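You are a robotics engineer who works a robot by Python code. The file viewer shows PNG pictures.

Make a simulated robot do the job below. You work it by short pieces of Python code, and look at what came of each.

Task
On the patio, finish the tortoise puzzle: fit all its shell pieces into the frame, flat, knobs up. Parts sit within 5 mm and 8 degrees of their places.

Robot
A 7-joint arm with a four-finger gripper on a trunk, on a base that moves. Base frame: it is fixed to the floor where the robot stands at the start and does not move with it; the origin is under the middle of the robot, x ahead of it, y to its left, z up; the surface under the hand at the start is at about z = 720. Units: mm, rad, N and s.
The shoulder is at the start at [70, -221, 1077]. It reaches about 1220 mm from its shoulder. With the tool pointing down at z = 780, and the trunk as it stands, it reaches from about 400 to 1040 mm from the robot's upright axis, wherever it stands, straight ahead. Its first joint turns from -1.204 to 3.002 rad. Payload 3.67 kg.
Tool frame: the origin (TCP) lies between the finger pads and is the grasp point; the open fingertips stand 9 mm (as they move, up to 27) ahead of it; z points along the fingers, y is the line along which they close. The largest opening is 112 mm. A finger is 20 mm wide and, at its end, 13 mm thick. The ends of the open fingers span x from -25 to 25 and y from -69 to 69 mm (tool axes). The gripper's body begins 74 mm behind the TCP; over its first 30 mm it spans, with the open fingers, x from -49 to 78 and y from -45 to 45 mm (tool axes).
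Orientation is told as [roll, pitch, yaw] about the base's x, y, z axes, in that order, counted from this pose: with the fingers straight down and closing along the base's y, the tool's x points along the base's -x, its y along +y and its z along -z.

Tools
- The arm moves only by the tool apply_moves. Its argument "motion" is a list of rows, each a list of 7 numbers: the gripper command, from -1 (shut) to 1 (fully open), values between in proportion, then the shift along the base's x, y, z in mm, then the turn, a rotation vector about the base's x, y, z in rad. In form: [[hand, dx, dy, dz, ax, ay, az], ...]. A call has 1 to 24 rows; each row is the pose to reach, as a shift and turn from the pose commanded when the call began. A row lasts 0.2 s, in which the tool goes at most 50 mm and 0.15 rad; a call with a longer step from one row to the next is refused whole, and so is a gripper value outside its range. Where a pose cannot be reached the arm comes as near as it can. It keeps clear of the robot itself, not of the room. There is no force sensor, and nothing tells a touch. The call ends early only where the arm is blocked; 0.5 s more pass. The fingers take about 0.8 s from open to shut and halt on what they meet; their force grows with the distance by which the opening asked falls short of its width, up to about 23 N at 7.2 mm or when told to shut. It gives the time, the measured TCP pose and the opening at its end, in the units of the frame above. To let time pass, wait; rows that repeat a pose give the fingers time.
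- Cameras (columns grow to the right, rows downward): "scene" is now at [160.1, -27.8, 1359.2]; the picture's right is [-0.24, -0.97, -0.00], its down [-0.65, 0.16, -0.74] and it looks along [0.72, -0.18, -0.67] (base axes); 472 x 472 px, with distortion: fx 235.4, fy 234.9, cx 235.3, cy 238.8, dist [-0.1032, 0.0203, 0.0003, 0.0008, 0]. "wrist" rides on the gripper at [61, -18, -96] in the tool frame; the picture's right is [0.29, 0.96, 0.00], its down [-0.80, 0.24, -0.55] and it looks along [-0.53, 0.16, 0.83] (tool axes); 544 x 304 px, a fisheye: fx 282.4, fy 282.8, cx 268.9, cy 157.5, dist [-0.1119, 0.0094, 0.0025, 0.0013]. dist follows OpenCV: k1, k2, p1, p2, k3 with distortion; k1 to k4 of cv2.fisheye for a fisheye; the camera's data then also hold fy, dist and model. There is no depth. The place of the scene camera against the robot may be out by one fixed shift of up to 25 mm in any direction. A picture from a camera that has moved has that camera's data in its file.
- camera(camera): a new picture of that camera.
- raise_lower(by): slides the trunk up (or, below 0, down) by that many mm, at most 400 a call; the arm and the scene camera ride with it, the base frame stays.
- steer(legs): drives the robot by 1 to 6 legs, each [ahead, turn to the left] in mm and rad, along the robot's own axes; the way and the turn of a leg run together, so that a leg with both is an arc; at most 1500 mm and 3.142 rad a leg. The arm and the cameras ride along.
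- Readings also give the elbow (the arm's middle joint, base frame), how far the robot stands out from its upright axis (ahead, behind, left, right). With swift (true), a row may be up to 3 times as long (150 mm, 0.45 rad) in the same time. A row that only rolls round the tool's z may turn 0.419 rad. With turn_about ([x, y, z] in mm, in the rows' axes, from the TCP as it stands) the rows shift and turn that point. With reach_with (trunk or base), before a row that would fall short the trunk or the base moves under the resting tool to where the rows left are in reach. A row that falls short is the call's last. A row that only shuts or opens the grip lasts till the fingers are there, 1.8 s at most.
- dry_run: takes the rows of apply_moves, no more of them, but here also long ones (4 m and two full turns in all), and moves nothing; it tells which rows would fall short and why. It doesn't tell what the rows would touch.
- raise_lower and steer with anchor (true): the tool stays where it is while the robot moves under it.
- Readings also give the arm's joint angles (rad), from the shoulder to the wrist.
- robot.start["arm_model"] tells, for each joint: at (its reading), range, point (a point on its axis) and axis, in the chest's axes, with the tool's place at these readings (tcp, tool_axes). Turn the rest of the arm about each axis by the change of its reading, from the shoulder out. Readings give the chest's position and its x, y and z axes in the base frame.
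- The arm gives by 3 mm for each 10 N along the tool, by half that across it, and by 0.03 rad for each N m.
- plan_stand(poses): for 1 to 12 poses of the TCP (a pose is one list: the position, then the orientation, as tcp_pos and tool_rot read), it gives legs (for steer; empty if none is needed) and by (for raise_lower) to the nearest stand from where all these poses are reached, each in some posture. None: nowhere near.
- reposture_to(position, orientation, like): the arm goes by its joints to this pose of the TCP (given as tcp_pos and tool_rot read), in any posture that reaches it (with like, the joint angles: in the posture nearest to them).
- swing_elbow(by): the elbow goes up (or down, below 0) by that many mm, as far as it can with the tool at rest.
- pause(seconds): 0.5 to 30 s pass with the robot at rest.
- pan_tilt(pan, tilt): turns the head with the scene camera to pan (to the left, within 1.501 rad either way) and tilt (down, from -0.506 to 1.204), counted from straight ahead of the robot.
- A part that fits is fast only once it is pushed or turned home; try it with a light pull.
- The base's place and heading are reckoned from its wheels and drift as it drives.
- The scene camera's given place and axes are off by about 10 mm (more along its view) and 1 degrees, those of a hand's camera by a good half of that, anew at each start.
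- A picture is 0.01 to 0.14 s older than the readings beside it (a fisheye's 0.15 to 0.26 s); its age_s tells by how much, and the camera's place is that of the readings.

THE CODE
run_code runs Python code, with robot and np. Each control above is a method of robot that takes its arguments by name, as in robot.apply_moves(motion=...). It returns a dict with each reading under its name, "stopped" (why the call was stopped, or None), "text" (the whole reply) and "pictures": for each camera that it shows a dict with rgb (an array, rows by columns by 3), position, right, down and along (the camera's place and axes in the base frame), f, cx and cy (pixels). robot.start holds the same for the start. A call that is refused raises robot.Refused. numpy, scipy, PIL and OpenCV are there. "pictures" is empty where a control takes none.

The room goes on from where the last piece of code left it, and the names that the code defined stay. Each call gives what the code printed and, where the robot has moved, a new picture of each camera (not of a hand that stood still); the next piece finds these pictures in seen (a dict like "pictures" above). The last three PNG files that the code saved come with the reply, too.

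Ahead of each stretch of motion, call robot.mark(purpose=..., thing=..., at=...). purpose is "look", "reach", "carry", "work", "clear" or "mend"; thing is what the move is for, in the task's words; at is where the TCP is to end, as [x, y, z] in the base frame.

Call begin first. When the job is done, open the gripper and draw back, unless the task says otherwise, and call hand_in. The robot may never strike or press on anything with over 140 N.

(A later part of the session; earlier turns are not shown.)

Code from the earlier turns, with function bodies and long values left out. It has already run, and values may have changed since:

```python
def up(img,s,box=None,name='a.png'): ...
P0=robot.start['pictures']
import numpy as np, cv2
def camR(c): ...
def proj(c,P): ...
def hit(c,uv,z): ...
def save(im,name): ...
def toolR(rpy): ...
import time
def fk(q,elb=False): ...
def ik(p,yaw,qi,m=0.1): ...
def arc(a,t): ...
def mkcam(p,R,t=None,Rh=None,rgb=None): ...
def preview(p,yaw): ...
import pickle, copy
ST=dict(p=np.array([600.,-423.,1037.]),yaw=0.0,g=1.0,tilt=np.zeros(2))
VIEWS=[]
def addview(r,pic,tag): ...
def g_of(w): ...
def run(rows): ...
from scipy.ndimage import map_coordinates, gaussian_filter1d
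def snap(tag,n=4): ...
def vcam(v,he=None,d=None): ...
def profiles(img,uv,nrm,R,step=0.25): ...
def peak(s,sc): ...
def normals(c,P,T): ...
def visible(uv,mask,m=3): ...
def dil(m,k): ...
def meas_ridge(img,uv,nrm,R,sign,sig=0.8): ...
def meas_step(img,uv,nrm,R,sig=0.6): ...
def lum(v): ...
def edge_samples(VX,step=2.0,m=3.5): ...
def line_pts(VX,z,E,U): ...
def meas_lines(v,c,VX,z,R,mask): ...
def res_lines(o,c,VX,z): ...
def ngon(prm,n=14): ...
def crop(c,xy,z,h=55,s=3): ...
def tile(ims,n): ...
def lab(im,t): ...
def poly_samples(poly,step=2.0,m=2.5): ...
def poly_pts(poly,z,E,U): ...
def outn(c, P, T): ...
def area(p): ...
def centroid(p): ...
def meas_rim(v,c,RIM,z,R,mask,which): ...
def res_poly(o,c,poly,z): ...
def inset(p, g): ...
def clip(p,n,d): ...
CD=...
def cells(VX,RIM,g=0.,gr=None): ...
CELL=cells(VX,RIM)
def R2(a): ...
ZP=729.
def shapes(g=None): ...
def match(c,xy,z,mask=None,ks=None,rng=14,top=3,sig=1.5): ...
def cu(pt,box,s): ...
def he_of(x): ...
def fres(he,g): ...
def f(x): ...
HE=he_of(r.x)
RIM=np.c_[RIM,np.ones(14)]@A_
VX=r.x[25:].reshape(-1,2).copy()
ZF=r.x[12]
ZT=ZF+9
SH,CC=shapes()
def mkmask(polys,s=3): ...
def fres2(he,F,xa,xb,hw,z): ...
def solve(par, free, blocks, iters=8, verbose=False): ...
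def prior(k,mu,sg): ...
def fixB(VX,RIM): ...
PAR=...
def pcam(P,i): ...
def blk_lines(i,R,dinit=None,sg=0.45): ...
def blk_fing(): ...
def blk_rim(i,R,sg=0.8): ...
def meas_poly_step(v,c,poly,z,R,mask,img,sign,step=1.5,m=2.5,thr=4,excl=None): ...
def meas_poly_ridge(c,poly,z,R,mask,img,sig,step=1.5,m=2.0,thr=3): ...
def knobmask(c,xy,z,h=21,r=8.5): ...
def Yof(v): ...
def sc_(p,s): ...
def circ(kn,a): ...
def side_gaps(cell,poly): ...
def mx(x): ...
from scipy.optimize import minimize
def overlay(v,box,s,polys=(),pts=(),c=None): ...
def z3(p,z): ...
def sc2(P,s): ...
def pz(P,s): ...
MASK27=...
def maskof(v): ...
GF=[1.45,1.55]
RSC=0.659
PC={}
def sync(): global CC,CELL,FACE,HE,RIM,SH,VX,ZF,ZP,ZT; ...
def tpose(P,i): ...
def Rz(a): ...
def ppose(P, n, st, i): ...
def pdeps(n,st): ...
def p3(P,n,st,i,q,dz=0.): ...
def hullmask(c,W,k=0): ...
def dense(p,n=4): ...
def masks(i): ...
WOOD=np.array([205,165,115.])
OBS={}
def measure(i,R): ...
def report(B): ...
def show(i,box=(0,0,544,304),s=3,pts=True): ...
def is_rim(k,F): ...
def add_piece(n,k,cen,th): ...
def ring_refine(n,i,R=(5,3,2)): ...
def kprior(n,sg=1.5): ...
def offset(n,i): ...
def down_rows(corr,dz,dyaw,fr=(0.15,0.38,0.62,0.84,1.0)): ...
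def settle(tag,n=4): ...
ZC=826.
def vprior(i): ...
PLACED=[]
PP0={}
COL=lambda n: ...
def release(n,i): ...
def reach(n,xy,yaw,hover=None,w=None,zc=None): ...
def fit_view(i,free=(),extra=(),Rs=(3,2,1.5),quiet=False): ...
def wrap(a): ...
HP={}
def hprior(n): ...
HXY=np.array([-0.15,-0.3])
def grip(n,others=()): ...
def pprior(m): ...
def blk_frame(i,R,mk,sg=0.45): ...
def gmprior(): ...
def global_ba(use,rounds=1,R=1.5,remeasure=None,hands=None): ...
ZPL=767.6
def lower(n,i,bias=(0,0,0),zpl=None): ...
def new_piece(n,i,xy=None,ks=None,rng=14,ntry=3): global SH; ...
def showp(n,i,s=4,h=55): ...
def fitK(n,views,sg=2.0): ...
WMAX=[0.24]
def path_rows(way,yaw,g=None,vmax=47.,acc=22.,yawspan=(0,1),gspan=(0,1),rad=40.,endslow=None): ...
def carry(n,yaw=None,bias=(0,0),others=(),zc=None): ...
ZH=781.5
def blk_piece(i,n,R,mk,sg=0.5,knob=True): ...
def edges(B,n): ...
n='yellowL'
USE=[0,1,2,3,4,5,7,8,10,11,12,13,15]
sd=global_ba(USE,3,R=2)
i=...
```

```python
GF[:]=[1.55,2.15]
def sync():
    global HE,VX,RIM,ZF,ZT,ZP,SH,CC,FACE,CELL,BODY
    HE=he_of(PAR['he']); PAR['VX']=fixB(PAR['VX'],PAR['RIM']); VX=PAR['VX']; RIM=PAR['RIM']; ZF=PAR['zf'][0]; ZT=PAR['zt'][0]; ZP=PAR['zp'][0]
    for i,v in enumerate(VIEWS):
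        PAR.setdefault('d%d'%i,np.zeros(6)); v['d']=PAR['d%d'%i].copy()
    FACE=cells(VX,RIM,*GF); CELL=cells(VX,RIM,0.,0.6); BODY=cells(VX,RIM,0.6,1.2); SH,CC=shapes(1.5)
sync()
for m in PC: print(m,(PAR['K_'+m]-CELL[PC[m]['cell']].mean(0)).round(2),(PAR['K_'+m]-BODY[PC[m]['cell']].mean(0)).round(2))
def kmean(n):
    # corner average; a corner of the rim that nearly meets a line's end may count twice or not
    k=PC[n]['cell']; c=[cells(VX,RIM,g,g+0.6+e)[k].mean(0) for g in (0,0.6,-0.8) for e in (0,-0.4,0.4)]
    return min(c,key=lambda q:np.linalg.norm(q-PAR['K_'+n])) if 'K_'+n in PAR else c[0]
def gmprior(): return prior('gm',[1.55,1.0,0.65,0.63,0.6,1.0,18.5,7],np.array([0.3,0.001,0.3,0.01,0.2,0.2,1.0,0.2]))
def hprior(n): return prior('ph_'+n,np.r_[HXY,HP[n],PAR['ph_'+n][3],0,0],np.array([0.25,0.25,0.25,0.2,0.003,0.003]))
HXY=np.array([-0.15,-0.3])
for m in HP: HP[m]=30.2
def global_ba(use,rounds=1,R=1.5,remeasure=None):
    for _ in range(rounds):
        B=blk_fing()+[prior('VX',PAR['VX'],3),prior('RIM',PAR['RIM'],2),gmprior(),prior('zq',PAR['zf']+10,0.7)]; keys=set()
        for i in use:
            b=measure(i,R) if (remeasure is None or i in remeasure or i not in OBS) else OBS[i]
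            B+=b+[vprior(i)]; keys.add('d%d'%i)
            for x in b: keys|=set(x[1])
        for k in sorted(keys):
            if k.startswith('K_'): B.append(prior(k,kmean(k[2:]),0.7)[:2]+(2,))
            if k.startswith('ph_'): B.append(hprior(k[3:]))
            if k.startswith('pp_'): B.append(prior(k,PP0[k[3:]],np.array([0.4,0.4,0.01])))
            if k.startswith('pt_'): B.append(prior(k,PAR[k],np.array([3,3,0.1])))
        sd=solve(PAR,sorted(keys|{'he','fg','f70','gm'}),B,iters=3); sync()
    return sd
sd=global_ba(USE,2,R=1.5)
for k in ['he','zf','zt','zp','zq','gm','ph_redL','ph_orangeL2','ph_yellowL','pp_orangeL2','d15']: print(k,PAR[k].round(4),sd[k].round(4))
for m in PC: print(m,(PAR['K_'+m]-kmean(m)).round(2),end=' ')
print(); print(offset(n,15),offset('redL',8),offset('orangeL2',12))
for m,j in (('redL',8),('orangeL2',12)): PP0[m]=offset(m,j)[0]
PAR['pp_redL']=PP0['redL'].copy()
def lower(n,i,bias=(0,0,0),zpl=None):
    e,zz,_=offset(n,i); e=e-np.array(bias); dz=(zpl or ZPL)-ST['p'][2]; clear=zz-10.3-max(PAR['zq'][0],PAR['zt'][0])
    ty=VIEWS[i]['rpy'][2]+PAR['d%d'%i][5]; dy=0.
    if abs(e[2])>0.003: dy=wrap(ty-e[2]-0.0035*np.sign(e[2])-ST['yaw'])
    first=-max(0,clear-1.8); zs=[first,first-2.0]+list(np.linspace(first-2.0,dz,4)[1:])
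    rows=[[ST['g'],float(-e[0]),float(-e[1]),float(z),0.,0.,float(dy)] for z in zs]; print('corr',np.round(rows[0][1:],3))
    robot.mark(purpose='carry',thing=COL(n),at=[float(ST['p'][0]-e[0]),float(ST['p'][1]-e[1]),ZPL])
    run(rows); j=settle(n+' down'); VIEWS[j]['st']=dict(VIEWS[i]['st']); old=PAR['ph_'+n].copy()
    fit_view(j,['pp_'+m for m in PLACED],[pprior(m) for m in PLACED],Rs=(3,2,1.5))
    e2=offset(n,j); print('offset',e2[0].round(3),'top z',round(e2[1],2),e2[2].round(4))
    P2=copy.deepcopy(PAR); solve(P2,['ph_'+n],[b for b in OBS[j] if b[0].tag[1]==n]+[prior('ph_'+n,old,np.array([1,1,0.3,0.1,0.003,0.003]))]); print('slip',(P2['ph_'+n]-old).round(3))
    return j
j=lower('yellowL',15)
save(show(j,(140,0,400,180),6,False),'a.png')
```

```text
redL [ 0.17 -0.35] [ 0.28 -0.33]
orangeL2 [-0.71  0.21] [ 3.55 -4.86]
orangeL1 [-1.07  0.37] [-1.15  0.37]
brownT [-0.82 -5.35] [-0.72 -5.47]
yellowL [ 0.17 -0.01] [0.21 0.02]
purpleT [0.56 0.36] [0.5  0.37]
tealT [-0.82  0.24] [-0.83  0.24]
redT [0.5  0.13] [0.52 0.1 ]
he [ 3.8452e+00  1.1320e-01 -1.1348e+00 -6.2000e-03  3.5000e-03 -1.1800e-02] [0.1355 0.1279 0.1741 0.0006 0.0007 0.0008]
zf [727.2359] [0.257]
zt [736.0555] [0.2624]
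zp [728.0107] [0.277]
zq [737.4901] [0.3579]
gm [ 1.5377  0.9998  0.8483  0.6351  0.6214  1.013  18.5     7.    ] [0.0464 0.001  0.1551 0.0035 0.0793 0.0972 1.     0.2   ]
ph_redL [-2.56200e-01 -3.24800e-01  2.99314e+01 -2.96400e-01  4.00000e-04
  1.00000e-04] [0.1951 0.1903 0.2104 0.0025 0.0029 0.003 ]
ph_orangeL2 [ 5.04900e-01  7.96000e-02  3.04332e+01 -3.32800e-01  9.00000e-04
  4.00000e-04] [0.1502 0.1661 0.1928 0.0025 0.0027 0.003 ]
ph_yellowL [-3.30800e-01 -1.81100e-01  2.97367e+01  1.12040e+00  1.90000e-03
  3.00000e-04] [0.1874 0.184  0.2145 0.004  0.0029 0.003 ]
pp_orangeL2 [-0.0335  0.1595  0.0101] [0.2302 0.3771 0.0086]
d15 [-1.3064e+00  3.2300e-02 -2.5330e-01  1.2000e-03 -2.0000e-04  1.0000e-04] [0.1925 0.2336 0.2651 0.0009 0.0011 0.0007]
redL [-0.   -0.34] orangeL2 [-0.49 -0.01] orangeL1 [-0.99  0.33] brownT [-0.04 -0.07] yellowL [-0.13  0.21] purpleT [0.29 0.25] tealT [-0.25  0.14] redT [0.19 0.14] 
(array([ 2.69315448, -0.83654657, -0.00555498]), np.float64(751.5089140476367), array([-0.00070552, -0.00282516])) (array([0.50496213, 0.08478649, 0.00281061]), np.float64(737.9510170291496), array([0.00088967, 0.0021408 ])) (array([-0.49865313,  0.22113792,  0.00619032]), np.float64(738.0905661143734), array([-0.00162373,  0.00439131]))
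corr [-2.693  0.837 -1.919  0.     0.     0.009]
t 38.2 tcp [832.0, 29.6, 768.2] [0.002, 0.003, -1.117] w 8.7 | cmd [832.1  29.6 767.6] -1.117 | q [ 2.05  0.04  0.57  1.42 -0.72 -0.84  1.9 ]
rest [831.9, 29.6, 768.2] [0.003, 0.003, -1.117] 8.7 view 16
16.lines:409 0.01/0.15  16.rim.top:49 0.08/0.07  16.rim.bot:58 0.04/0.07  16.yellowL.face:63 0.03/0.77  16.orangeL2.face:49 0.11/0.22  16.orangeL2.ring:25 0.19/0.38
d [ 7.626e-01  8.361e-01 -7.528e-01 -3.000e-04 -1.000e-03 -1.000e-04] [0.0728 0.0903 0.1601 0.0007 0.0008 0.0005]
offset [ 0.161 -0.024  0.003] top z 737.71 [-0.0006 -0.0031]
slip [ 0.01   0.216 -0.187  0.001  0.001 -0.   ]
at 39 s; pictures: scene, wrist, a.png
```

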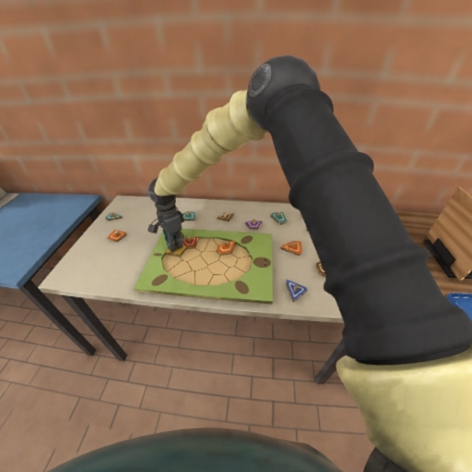

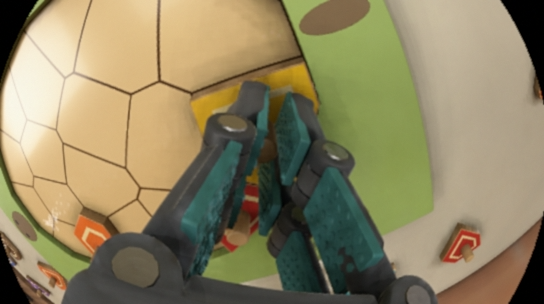

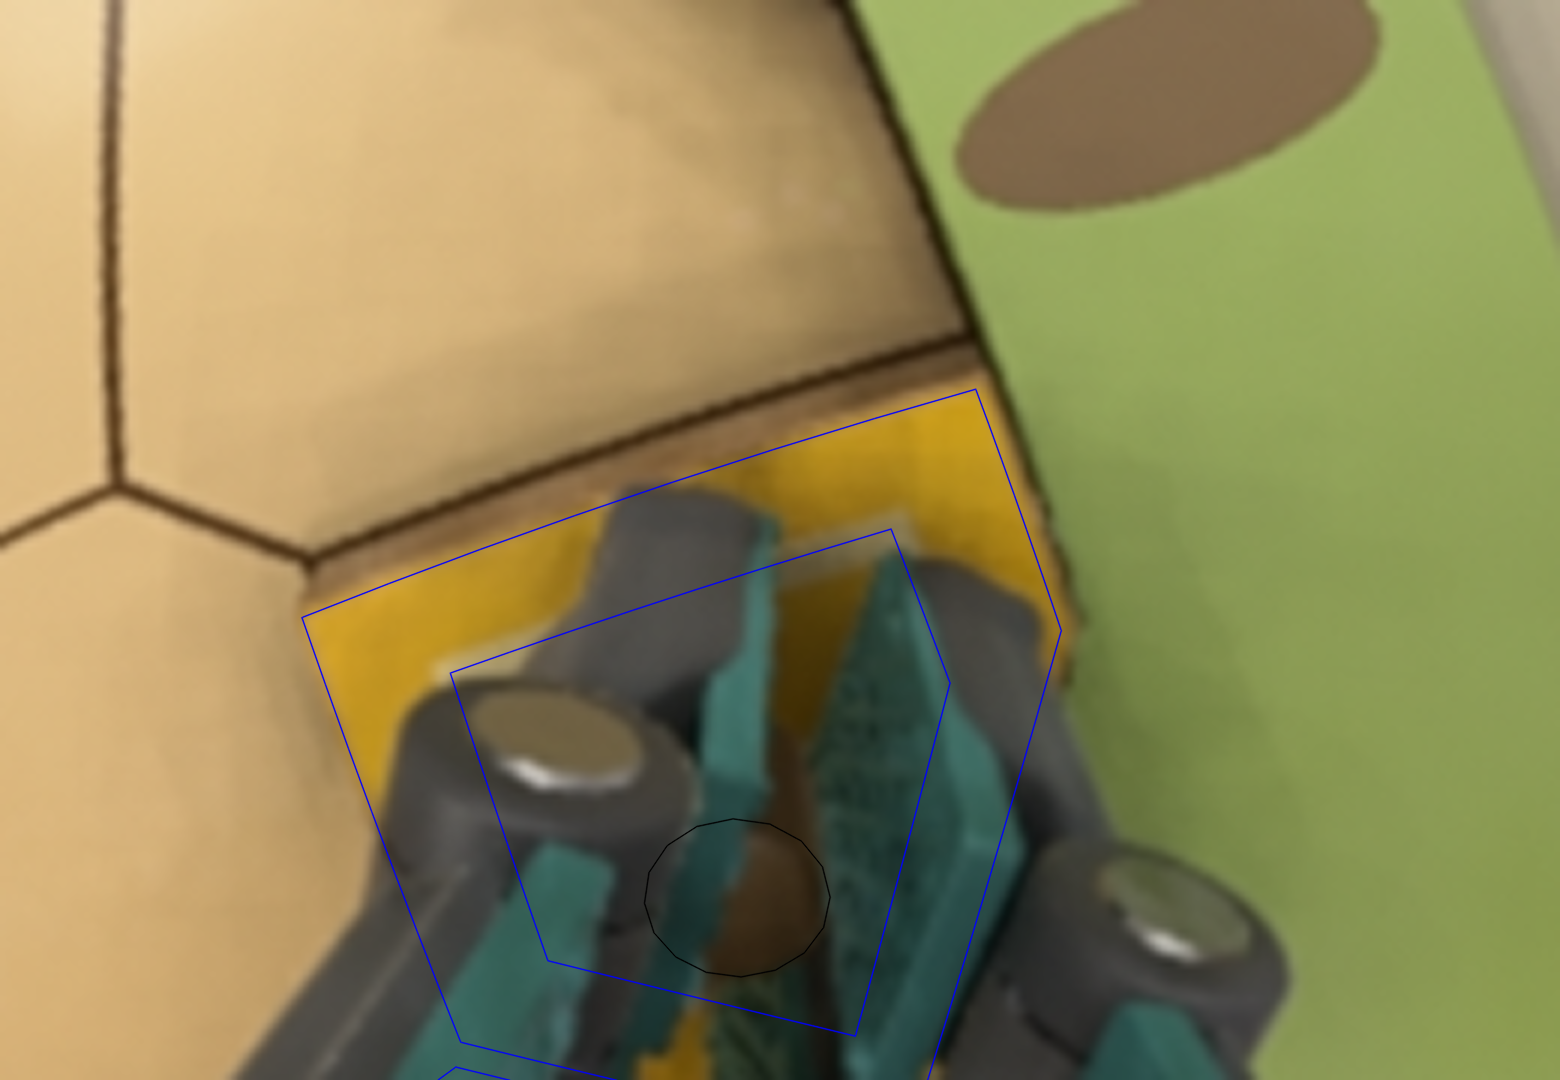

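```python
def check_knob(n,i):
    v=VIEWS[i]; v['st'][n]='table'; v['mask']=dil(MASK27,3); old=PAR['pt_'+n].copy()
    for R in (6,4,2.5,1.5):
        B=blk_piece(i,n,R,masks(i)); solve(PAR,['pt_'+n],B+[prior('pt_'+n,old,np.array([3,3,0.03]))])
    r=np.concatenate([b[0](PAR) for b in B]) if B else np.zeros(0); off=PAR['pt_'+n][:2]-ST['p'][:2]
    print('knob off',off.round(1),'turn',round(PAR['pt_'+n][2]-old[2],3),'inliers',int((np.abs(r)<1).sum()),'/',len(r)); PAR['pt_'+n][:2]=old[:2]; v['st'].pop(n)
    return (np.abs(r)<1).sum()>=20 and np.linalg.norm(off)<3.6
def grip(n):
    robot.mark(purpose='reach',thing=COL(n),at=[float(a) for a in ST['p']])
    r=run([[-1,0,0,0,0,0,0]]); i=snap(n+' shut',2); VIEWS[i]['rest']=True; sync()
    assert 6<r['gripper_width']<13, 'grip'
    VIEWS[i]['st']={n:'hand'}; HP[n]=ST['p'][2]-728.8; PAR['ph_'+n]=np.r_[HXY,HP[n],wrap(PAR['pt_'+n][2]-r['tool_rot'][2]),0,0]
    for R in (4,2.5,1.5):
        B=blk_piece(i,n,R,masks(i)); sd=solve(PAR,['ph_'+n],B+[hprior(n)])
    report(B); print('in hand',PAR['ph_'+n].round(3)); PAR['ph_'+n][:2]=HXY; VIEWS[i]['st']={m:'placed' for m in PLACED}; return i
def fetch(n,yaw,place_yaw=None,others=(),bias=(0,0)):
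    i=reach(n,PAR['pt_'+n][:2],yaw)
    if not check_knob(n,i):
        VIEWS[i]['st'][n]='table'; save(show(i,s=2),'a.png'); print('CHECK THE KNOB'); return None
    grip(n); i=carry(n,place_yaw,bias,others); edges(OBS[i],n); view_out(i); return i
def view_out(i,pts=True):
    a=show(i,s=2,pts=pts); b=show(i,(165,15,375,190),608/175,pts); save(np.hstack([a,b[:608]]) if b.shape[0]>=608 else a,'a.png')
USE+=[16]; release('yellowL',16)
i=fetch('brownT',-0.2)
```

```text
t 39.3 tcp [832.1, 30.7, 766.8] [0.003, 0.003, -1.117] w 20.0 | cmd [832.1  29.6 767.6] -1.117 | q [ 2.05  0.04  0.57  1.42 -0.72 -0.84  1.9 ]
12 every row is in reach
t 42.2 tcp [1004.2, -193.8, 759.7] [-0.003, 0.002, -0.197] w 29.3 | cmd [1004.2 -193.3  759. ] -0.2 | q [ 1.77  0.26  0.75  0.86 -0.87 -1.17  0.57]
knob off [-0.3 -0.8] turn -0.006 inliers 39 / 40
t 42.7 tcp [1003.6, -191.7, 760.0] [-0.002, 0.002, -0.197] w 9.4 | cmd [1004.2 -193.3  759. ] -0.2 | q [ 1.77  0.26  0.75  0.86 -0.87 -1.17  0.57]
18.brownT.face:41 0.02/0.59
in hand [ 1.0400e-01 -6.0800e-01  3.0384e+01  9.0500e-01 -1.0000e-03  1.0000e-03]
9 every row is in reach
t 45.1 tcp [844.4, -142.3, 781.3] [-0.005, 0.003, -0.911] w 9.1 | cmd [ 845.3 -143.8  781.5] -0.909 | q [ 2.08  0.3   0.54  1.5  -0.84 -0.88  1.57]
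rest [844.4, -144.5, 781.3] [-0.005, 0.003, -0.911] 9.1 view 19
19.lines:85 -0.03/0.25  19.rim.top:70 -0.06/0.35  19.rim.bot:40 -0.14/0.27  19.brownT.face:54 0.15/0.62  19.redL.face:122 0.22/0.44  19.redL.ring:77 -0.10/0.28  19.orangeL2.face:111 0.08/0.43  19.orangeL2.ring:82 -0.34/0.74  19.yellowL.face:44 0.60/0.16  19.yellowL.ring:22 -0.73/0.31
d [ 3.0080e-01  1.1042e+00 -2.7180e-01  2.8000e-03 -6.0000e-04 -1.4000e-03] [0.0943 0.0832 0.0987 0.0011 0.0013 0.0006]
in hand [ 4.180e-01 -2.190e-01  3.053e+01  8.710e-01 -1.000e-03  1.000e-03]
offset (array([-1.0180085 ,  1.00318158, -0.04098399]), np.float64(750.5013231749432), array([ 0.00453302, -0.00331402]))
  (19, 'brownT', 'face') [(0, 8, 0.89), (2, 4, -0.63), (3, 42, 0.02)]
at 46 s; pictures: scene, wrist, a.png
```

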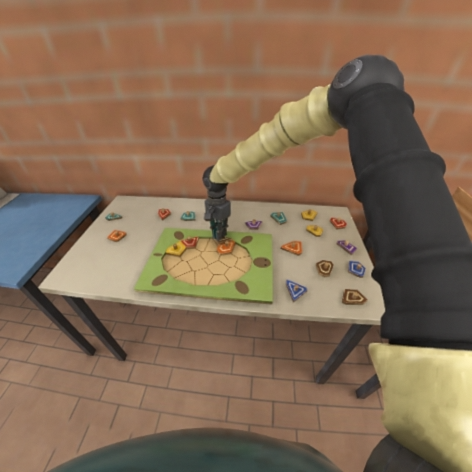

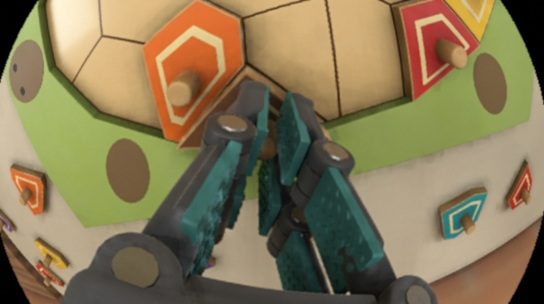

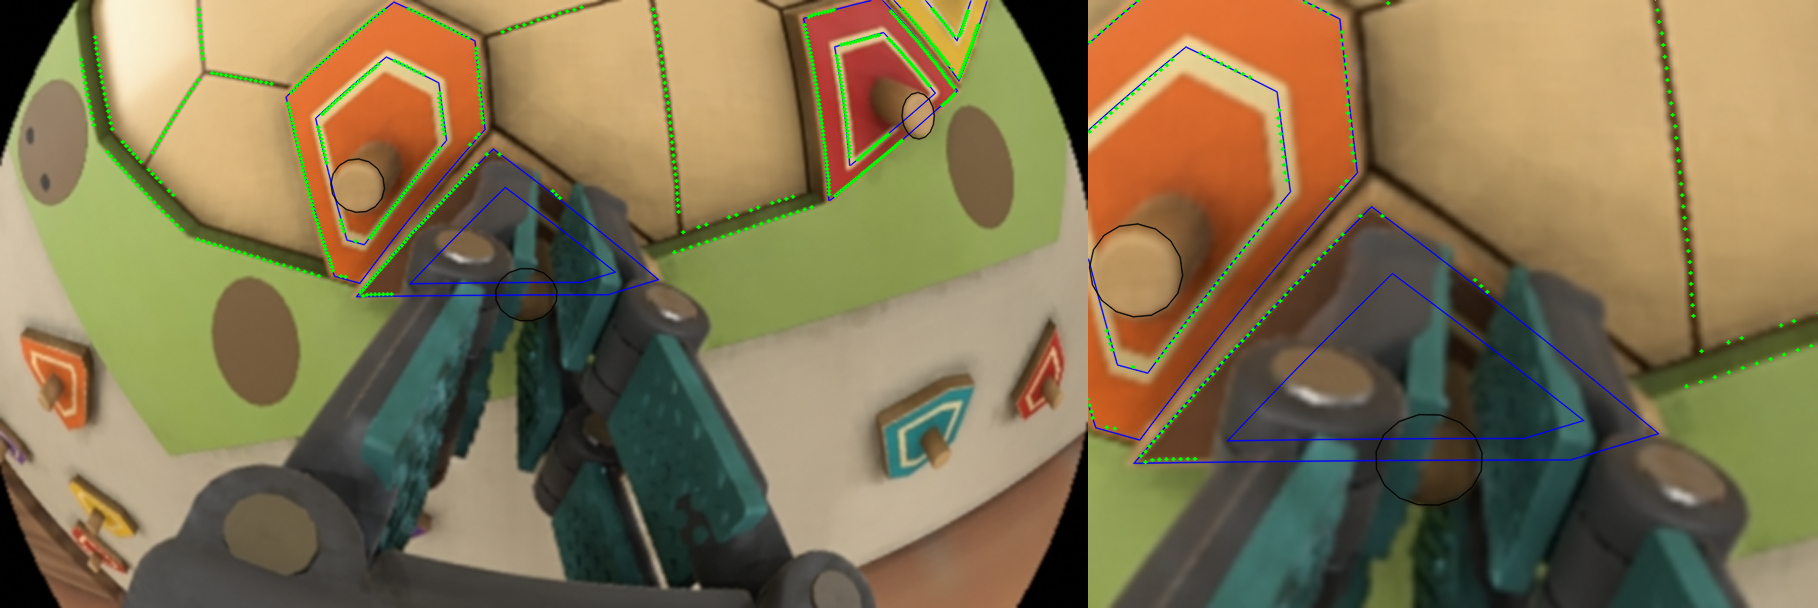

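```python
def meas_band(img,uv,nrm,R,hw):
    hw=np.maximum(hw,1.1); s,pr=profiles(img,uv,nrm,np.ceil(R+hw.max()+2.5)); g=gaussian_filter1d(pr,0.6/0.25,axis=1,order=1,mode='nearest')*4
    k=np.abs(s)<=R; ss=s[k]; sc=np.array([np.interp(ss-h,s,gi)-np.interp(ss+h,s,gi) for gi,h in zip(g,hw)])
    off,a=peak(ss,sc); return uv+nrm*off[:,None],a
def blk_piece(i,n,R,mk,sg=0.5,knob=True):
    v=VIEWS[i]; st=v['st'][n]; c=pcam(PAR,i); F=FACE[PC[n]['cell']].copy(); K=PAR['K_'+n]; f=v['rgb'].astype(np.float32); out=[]
    Rp,tp=ppose(PAR,n,st,i); qc=(tp-c['position'])@camR(c)
    if qc[2]<0.45*np.linalg.norm(qc): return []
    hm=(dil(mk['hand'],3) if st!='hand' else False)
    m=dil(mk['g']|mk['kn'],3)|hm; dp=['he','gm','d%d'%i]+pdeps(n,st); res=282/np.linalg.norm(qc); rimside=is_rim(0,F)
    def model(P,o,ds=0):
        gm=P['gm']; g,s=(gm[0],gm[1]) if o['kind']=='face' else (gm[2],gm[3])
        return (o['q']-o['no']*(g+gm[4]*o['rim'])[:,None]-P['K_'+n])*(s+ds)
    def smp(kind,step,mg):
        E,U=poly_samples((F-K)*(1 if kind=='face' else RSC),step,mg); q,T=poly_pts(F,0,E,U); no=np.c_[T[:,1],-T[:,0]]
        o=dict(q=q[:,:2]+no*np.where(rimside[E],GF[1],GF[0])[:,None],no=no,rim=rimside[E]*1.0,E=E,kind=kind)
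        uv,nn=outn(c,p3(PAR,n,st,i,model(PAR,o)),T@Rp.T); return o,uv,nn
    uv=proj(c,p3(PAR,n,st,i,dense(F-K,12)*0.86)); ok=visible(uv,m)
    if ok.sum()<3: return []
    iu=np.round(uv[ok]).astype(int); col=np.median(f[iu[:,1],iu[:,0]],0); ch=col/np.linalg.norm(col)
    def chan(t):
        if n.startswith('yellow'): d=t-(t@ch)*ch
        elif n.startswith('orange'): d=t-0.85*(t@ch)*ch
        elif n.startswith('brown'): d=np.array([.55,.7,.45])
        else: d=t-0.6*(t@ch)*ch
        return f@(d/np.linalg.norm(d)).astype(np.float32)
    for kind in ('face','ring'):
        o,uv,nn=smp(kind,max(1.2,1.8/res),2.0 if kind=='face' else 2.8); ok=visible(uv,m,4)
        if kind=='ring':
            hw=np.abs(((proj(c,p3(PAR,n,st,i,model(PAR,o,0.07)))-uv)*nn).sum(1)); ok&=visible(uv+nn*hw[:,None],m,3)&visible(uv-nn*hw[:,None],m,3)
        if ok.sum()<2: continue
        if kind=='face': mm,a=meas_step(chan(WOOD),uv[ok],nn[ok],R); g=a>4; sgm=sg*(1.4 if st=='hand' else 2.0 if res>1.05 else 3)
        else: mm,a=meas_band(chan(np.array([245,220,165.])),uv[ok],nn[ok],R,hw[ok]); g=a>8; sgm=sg*(1.4 if st=='hand' else 1)
        if g.sum()<4: continue
        o={k:(x[ok][g] if k!='kind' else x) for k,x in o.items()}; o.update(m=mm[g],n=nn[ok][g])
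        fn=lambda P,o=o,sgm=sgm:((proj(pcam(P,i),p3(P,n,st,i,model(P,o)))-o['m'])*o['n']).sum(1)/sgm
        fn.o=o; fn.tag=(i,n,kind); fn.sg=sgm; out.append((fn,dp,1.0))
    return out
VIEWS[19]['st']['tealT']='table'
USE+=[19]; t0=time.time(); sd=global_ba(USE,2,R=1.5); print(time.time()-t0)
def status():
    print('z',[round(PAR[k][0],2) for k in ('zf','zt','zp','zq')],'gm',PAR['gm'][:6].round(3),'he',PAR['he'].round(4))
    print('; '.join('%s(%d) %s'%(m,PC[m]['cell'],PAR['pp_'+m].round(3).tolist()) for m in PLACED))
status(); report(OBS[19]); edges(OBS[19],'brownT'); print([(m,PAR['ph_'+m][:3].round(2).tolist()) for m in HP]); print(offset('brownT',19), [(m,(PAR['K_'+m]-kmean(m)).round(2).tolist()) for m in PC])
```

```text
7.629303216934204
z [np.float64(727.37), np.float64(736.19), np.float64(728.1), np.float64(737.55)] gm [1.622 1.    0.563 0.626 0.504 1.011] he [ 3.8900e+00  4.6400e-02 -1.1329e+00 -6.4000e-03  3.4000e-03 -1.2200e-02]
redL(2) [0.933, 0.329, 0.002]; orangeL2(6) [-0.298, 0.31, 0.01]; yellowL(1) [-0.223, 0.289, -0.002]
19.lines:85 -0.03/0.22  19.rim.top:72 -0.03/0.13  19.rim.bot:41 -0.03/0.15  19.brownT.face:56 0.16/0.38  19.redL.face:122 0.12/0.28  19.redL.ring:71 -0.06/0.16  19.orangeL2.face:115 0.00/0.25  19.orangeL2.ring:68 0.11/0.25  19.yellowL.face:46 0.58/0.15  19.yellowL.ring:19 -0.55/0.17  19.tealT.face:85 0.16/0.13  19.tealT.ring:45 -0.16/0.17
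  (19, 'brownT', 'face') [(0, 8, 0.42), (2, 5, 0.38), (3, 43, 0.02)]
[('orangeL2', [0.04, -0.45, 30.35]), ('redL', [-0.13, -0.16, 29.9]), ('yellowL', [-0.33, -0.0, 29.57]), ('brownT', [0.02, -0.3, 30.38])]
(array([-1.31032462,  1.45874865, -0.03849275]), np.float64(750.8153622210897), array([ 0.00471279, -0.00240209])) [('redL', [-0.03, -0.12]), ('orangeL2', [0.02, -0.04]), ('orangeL1', [-0.81, 0.43]), ('brownT', [0.12, -0.71]), ('yellowL', [0.05, 0.24]), ('purpleT', [0.22, 0.17]), ('tealT', [-0.12, -0.43]), ('redT', [0.18, 0.27])]
at 46 s; pictures: none, as the robot has not moved
```

```python
def body_at(k,K,x): return (BODY[k]-K)@R2(x[2]).T+K+x[:2]
def hplanes(p):
    t=np.roll(p,-1,0)-p; L=np.linalg.norm(t,axis=1); g=L>1e-6; no=np.c_[t[g,1],-t[g,0]]/L[g,None]; return no,(no*p[g]).sum(1)
def clearances(n,x):
    k=PC[n]['cell']; b=body_at(k,PAR['K_'+n],x); q=dense(b,6); out={}; by={PC[m]['cell']:m for m in PLACED if m!=n}
    no,d=hplanes(RIM); out['rim']=-(q@no.T-d).max(1)
    for j in CD:
        if j==k or np.linalg.norm(CC[j]-CC[k])>95: continue
        p=body_at(j,PAR['K_'+by[j]],PAR['pp_'+by[j]]) if j in by else BODY[j]
        no,d=hplanes(p); no2,d2=hplanes(b); s=np.r_[(q@no.T-d).max(1),(p@no2.T-d2).max(1)]
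        if s.min()<3: out[j if j in by else -j]=s+(0 if j in by else 0.15)
    return out
def best_bias(n):
    f=lambda x:np.log(sum(np.exp(-5*np.sort(s)[:2]).sum() for s in clearances(n,x*[1,1,0.03]).values()))+0.15*(x@x)
    x=minimize(f,np.zeros(3),method='Nelder-Mead',options=dict(initial_simplex=np.r_[np.zeros((1,3)),0.3*np.eye(3)],xatol=0.01,fatol=1e-3)).x*[1,1,0.03]
    print('aim',x.round(3),{k:round(float(s.min()),2) for k,s in clearances(n,x).items()}); return x
def put(n,i):
    j=lower(n,i,best_bias(n)); e=offset(n,j); print('play',{k:round(float(s.min()),2) for k,s in clearances(n,e[0]).items()}); return j
j=put('brownT',19); view_out(j,False)
```

```text
aim [0.081 0.093 0.001] {'rim': 1.15, -4: 1.26, 6: 1.2}
corr [ 1.392 -1.366 -1.161  0.     0.     0.039]
t 46.9 tcp [847.9, -144.3, 770.2] [-0.003, -0.002, -0.868] w 9.1 | cmd [ 846.7 -145.2  767.6] -0.87 | q [ 2.05  0.3   0.55  1.49 -0.86 -0.87  1.54]
rest [847.9, -144.3, 770.2] [-0.003, -0.002, -0.868] 9.1 view 20
20.lines:83 -0.01/0.20  20.rim.top:66 -0.02/0.16  20.rim.bot:37 0.01/0.15  20.brownT.face:57 0.44/0.56  20.redL.face:138 0.14/0.30  20.redL.ring:71 -0.03/0.15  20.orangeL2.face:101 -0.04/0.29  20.orangeL2.ring:70 0.14/0.28  20.yellowL.face:50 0.50/0.17  20.yellowL.ring:22 -0.44/0.14  20.tealT.face:86 0.15/0.13  20.tealT.ring:45 -0.16/0.13
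d [-1.830e+00 -1.939e-01 -8.801e-01  2.600e-03 -8.000e-04 -2.200e-03] [0.0544 0.0669 0.0612 0.001  0.0007 0.0004]
offset [0.246 0.548 0.004] top z 738.94 [-0.0001 -0.0003]
slip [-0.183  0.056  0.113  0.007 -0.001  0.001]
play {'rim': 1.1, -4: 0.78, 6: 1.6}
at 47 s; pictures: scene, wrist, a.png
```

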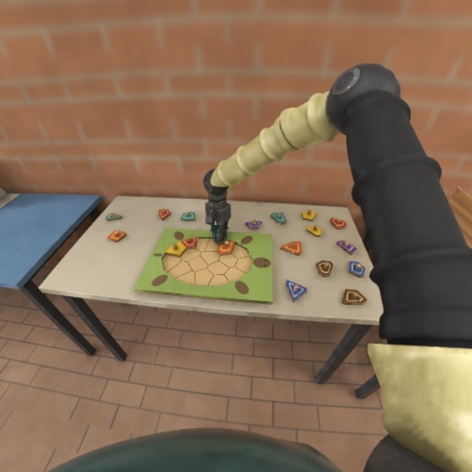

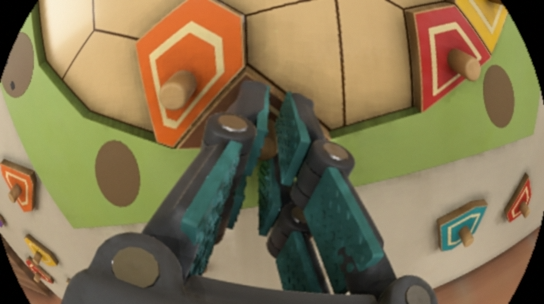

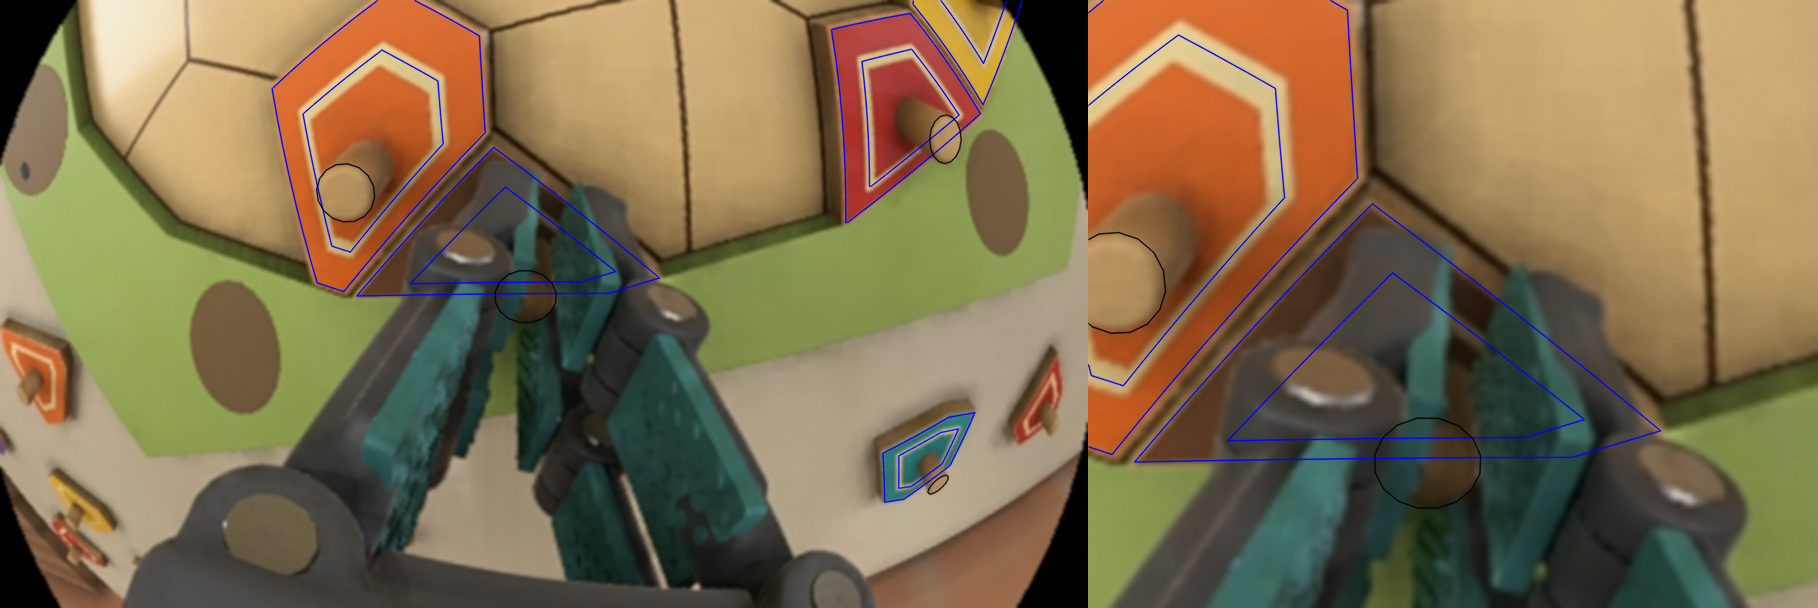

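```python
def carry(n,yaw=None,bias=(0,0),others=(),zc=None):
    ph=PAR['ph_'+n]; y=-ph[3]; ref=ST['yaw']+wrap(y-ST['yaw']) if yaw is None else yaw; y=ref+wrap(y-ref)
    xy=PAR['K_'+n]+bias-(toolR([0,0,y])@np.r_[ph[:2],0])[:2]; p=ST['p']; zc=zc or ZC
    way=[[p[0],p[1],zc],[xy[0],xy[1],zc],[xy[0],xy[1],ZH]]; L=sum(np.linalg.norm(np.array(b)-a) for a,b in zip([p]+way[:-1],way))-25
    for sp in ((12/L,1-14/L),(0,1-14/L),(0,1-6/L)):
        rows=path_rows(way,y+0.004*np.sign(y-ST['yaw']),rad=28,acc=15,endslow=9,yawspan=sp)
        if len(rows)<=24: break
    d=robot.dry_run(motion=rows[:24])['text']; print(len(rows),d[:150]); assert 'every row' in d
    robot.mark(purpose='carry',thing=COL(n),at=[float(xy[0]),float(xy[1]),ZPL])
    run(rows); i=settle(n+' over'); VIEWS[i]['st']={n:'hand',**{m:'table' for m in others},**{m:'placed' for m in PLACED}}
    fit_view(i,['ph_'+n]+['pp_'+m for m in PLACED],[hprior(n)]+[pprior(m) for m in PLACED],Rs=(4,2.5,1.5),quiet=True)
    USE.append(i); global_ba(USE,1,remeasure=[i]); measure(i,1.5); report(OBS[i]); status()
    print('in hand',PAR['ph_'+n].round(3),'K',(PAR['K_'+n]-kmean(n)).round(2)); print('offset',offset(n,i)); return i
def pprior(m): return prior('pp_'+m,PAR['pp_'+m],np.array([0.2,0.2,0.005]))
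NRM=np.array([0.942,-0.336])
print('wall foot',[round(float(hit(P0['scene'],uv,0)[:2]@NRM)) for uv in ((390,297),(403,297.5))],'table far edge',[round(float(hit(pcam(PAR,1),uv,718)[:2]@NRM)) for uv in ((10,175),(190,268),(240,281))])
up(P0['scene']['rgb'],6,(340,190,440,320),'b.png')
USE.append(20); release('brownT',20)
i=fetch('purpleT',-1.2,place_yaw=2.0)
```

```text
wall foot [1158, 1159] table far edge [1170, 1159, 1151]
t 48.2 tcp [847.4, -144.3, 766.8] [-0.003, 0.0, -0.868] w 20.1 | cmd [ 846.7 -145.2  767.6] -0.87 | q [ 2.05  0.3   0.55  1.49 -0.87 -0.87  1.54]
10 every row is in reach
t 50.6 tcp [922.8, -307.4, 759.3] [0.0, 0.0, -1.197] w 29.8 | cmd [ 923.5 -305.9  759. ] -1.2 | q [ 1.96  0.41  0.49  1.22 -0.77 -0.96  1.52]
knob off [ 0.3 -1.2] turn 0.002 inliers 40 / 56
t 51.4 tcp [923.0, -307.2, 759.0] [-0.001, -0.001, -1.2] w 8.9 | cmd [ 923.5 -305.9  759. ] -1.2 | q [ 1.96  0.42  0.5   1.22 -0.78 -0.96  1.54]
22.purpleT.face:59 -0.34/0.38
in hand [ 9.1800e-01 -7.5900e-01  3.0351e+01 -2.0620e+00 -1.0000e-03 -1.0000e-03]
24 every row is in reach
t 56.7 tcp [650.8, -104.5, 781.5] [0.0, -0.002, 2.064] w 8.9 | cmd [ 650.8 -105.2  781.5] 2.066 | q [ 2.03  0.57  0.83  2.01 -1.38 -0.99 -0.82]
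rest [650.9, -104.5, 781.6] [0.0, -0.002, 2.064] 8.9 view 23
23.lines:268 -0.01/0.17  23.rim.top:93 0.00/0.12  23.rim.bot:74 -0.13/0.25  23.purpleT.face:62 -0.20/0.55  23.yellowL.face:62 0.72/0.14  23.yellowL.ring:37 -0.18/0.21
z [np.float64(727.33), np.float64(736.16), np.float64(728.08), np.float64(737.49)] gm [1.633 1.    0.561 0.626 0.496 0.985] he [ 3.9204e+00  7.3800e-02 -1.1336e+00 -6.3000e-03  3.6000e-03 -1.2000e-02]
redL(2) [0.965, 0.334, 0.001]; orangeL2(6) [-0.333, 0.383, 0.009]; yellowL(1) [0.002, 0.325, -0.001]; brownT(5) [0.246, 0.548, 0.004]
in hand [ 8.2000e-02 -3.9700e-01  3.0059e+01 -2.0630e+00 -1.0000e-03 -0.0000e+00] K [0.09 0.89]
offset (array([ 1.86398971, -1.6753738 ,  0.00251413]), np.float64(750.7600631659088), array([ 0.00087395, -0.00117707]))
  (23, 'purpleT', 'face') [(1, 7, 0.42), (2, 32, -0.1), (3, 20, -0.26), (4, 3, -1.05)]
at 57 s; pictures: scene, wrist, b.png, a.png
```

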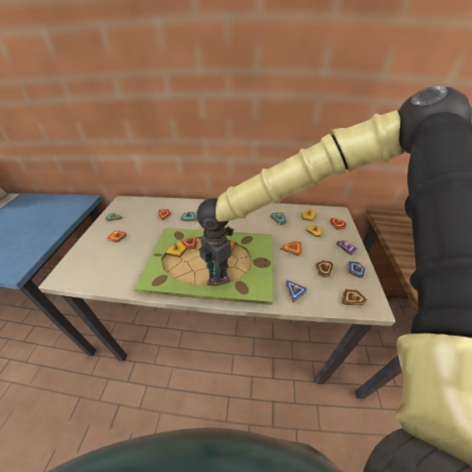

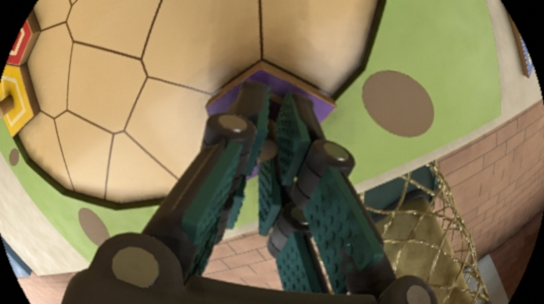

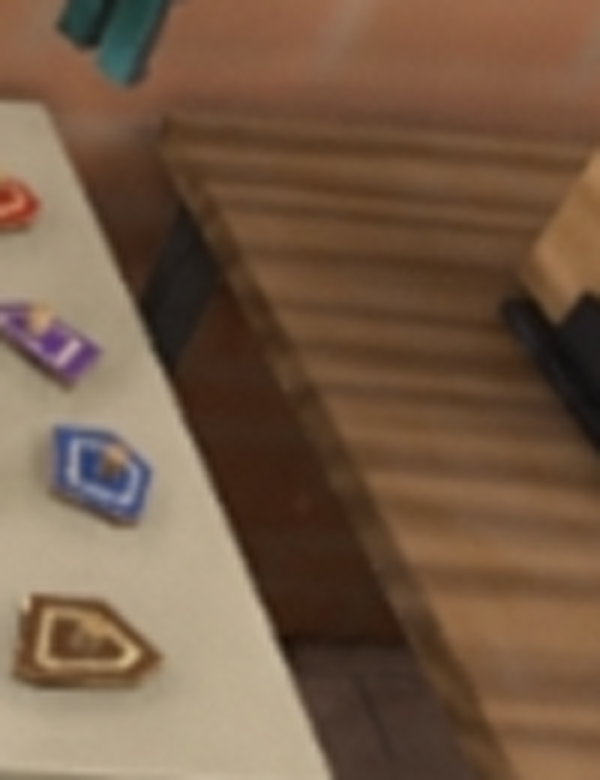

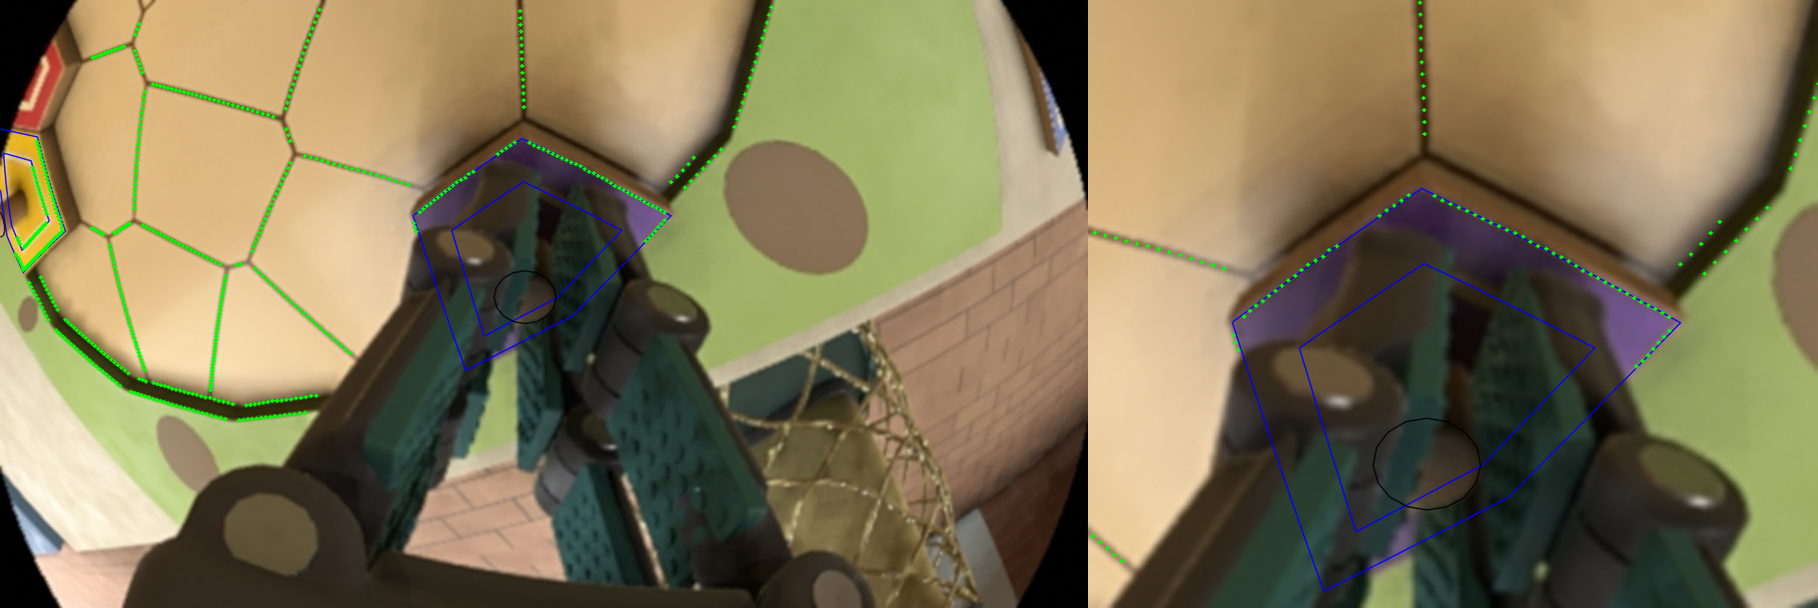

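```python
j=put('purpleT',23); view_out(j,False)
for n_,vi,xy in (('yellowR1',0,(938,-580)),('tealR',0,(950,-436)),('yellowR2',0,(828,-552)),('orangeR',0,(752,-418)),('brownR1',0,(626,-486)),('blueR1',0,(592,-596)),('blueR2',0,(562,-343))):
    new_piece(n_,vi,xy,ntry=2); fitK(n_,[vi],1.5)
save(tile([showp(n_,0,2.4) for n_ in ('yellowR1','tealR','yellowR2','orangeR','brownR1','blueR1','blueR2')],7),'b.png')
```

```text
aim [ 0.008  0.001 -0.   ] {'rim': 1.21, -9: 1.35, -11: 1.34, -18: 1.34}
corr [-1.856  1.676 -1.165  0.     0.     0.   ]
t 58.3 tcp [650.0, -103.3, 769.3] [0.0, 0.0, 2.063] w 8.9 | cmd [ 648.9 -103.5  767.6] 2.066 | q [ 2.02  0.56  0.82  2.01 -1.4  -0.98 -0.81]
rest [650.0, -103.2, 769.3] [0.0, 0.0, 2.064] 8.9 view 24
24.lines:263 -0.00/0.18  24.rim.top:93 0.02/0.12  24.rim.bot:68 -0.03/0.11  24.purpleT.face:56 -0.00/0.55  24.yellowL.face:48 0.53/0.14  24.yellowL.ring:17 -0.43/0.09
d [-4.933e-01 -7.636e-01 -4.478e-01  4.000e-04 -3.000e-04  4.000e-04] [0.0731 0.0873 0.1228 0.0007 0.001  0.0006]
offset [-0.132  0.315  0.002] top z 738.79 [ 0.0003 -0.0001]
slip [-0.068 -0.155 -0.041  0.008  0.    -0.   ]
play {'rim': 0.94, -9: 1.64, -11: 1.12, -18: 1.5}
yellowR1 view 0 [(11, 0.59, '35/40', [937.95, -574.73, 2.42]), (17, 0.47, '22/34', [932.38, -577.02, -2.18])]
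0.yellowR1.face:32 -0.04/0.35  0.yellowR1.ring:18 0.10/0.31
yellowR1 K-mean [0.13 0.85] pose [ 937.519 -575.125    2.414]
tealR view 0 [(13, 0.67, '71/80', [951.18, -429.54, 1.17]), (15, 0.51, '42/59', [946.12, -434.2, 0.96])]
0.tealR.face:54 0.09/0.28  0.tealR.ring:24 0.14/0.27
tealR K-mean [-0.42  0.36] pose [ 950.831 -429.713    1.175]
yellowR2 view 0 [(19, 0.59, '37/42', [827.5, -548.85, -0.19]), (8, 0.42, '34/49', [828.56, -546.25, -2.31])]
0.yellowR2.face:37 0.15/0.21  0.yellowR2.ring:19 0.18/0.35
yellowR2 K-mean [-0.65  0.14] pose [ 8.27120e+02 -5.48677e+02 -1.88000e-01]
orangeR view 0 [(14, 0.74, '75/89', [750.76, -414.75, -1.45]), (17, 0.55, '38/69', [752.27, -414.72, 0.43])]
0.orangeR.face:57 0.20/0.28  0.orangeR.ring:38 0.04/0.16
orangeR K-mean [-1.1  -0.95] pose [ 750.048 -414.16    -1.446]
brownR1 view 0 [(15, 0.81, '113/115', [624.12, -486.22, 0.41]), (8, 0.49, '64/108', [622.83, -487.0, -0.33])]
0.brownR1.face:71 0.01/0.14  0.brownR1.ring:42 0.21/0.12
brownR1 K-mean [-0.69  0.2 ] pose [ 6.23628e+02 -4.86280e+02  4.05000e-01]
blueR1 view 0 [(18, 0.69, '73/73', [589.01, -598.28, 1.9]), (8, 0.48, '32/50', [590.1, -601.19, 0.91])]
0.blueR1.face:49 0.20/0.18  0.blueR1.ring:26 0.07/0.14
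blueR1 K-mean [ 0.72 -0.24] pose [ 588.998 -597.739    1.9  ]
blueR2 view 0 [(12, 0.79, '115/117', [557.66, -342.31, -1.07]), (8, 0.45, '45/91', [563.0, -341.84, 1.28])]
0.blueR2.face:78 0.08/0.19  0.blueR2.ring:39 0.05/0.13
blueR2 K-mean [ 0.66 -0.05] pose [ 557.842 -342.734   -1.067]
at 59 s; pictures: scene, wrist, a.png, b.png
```

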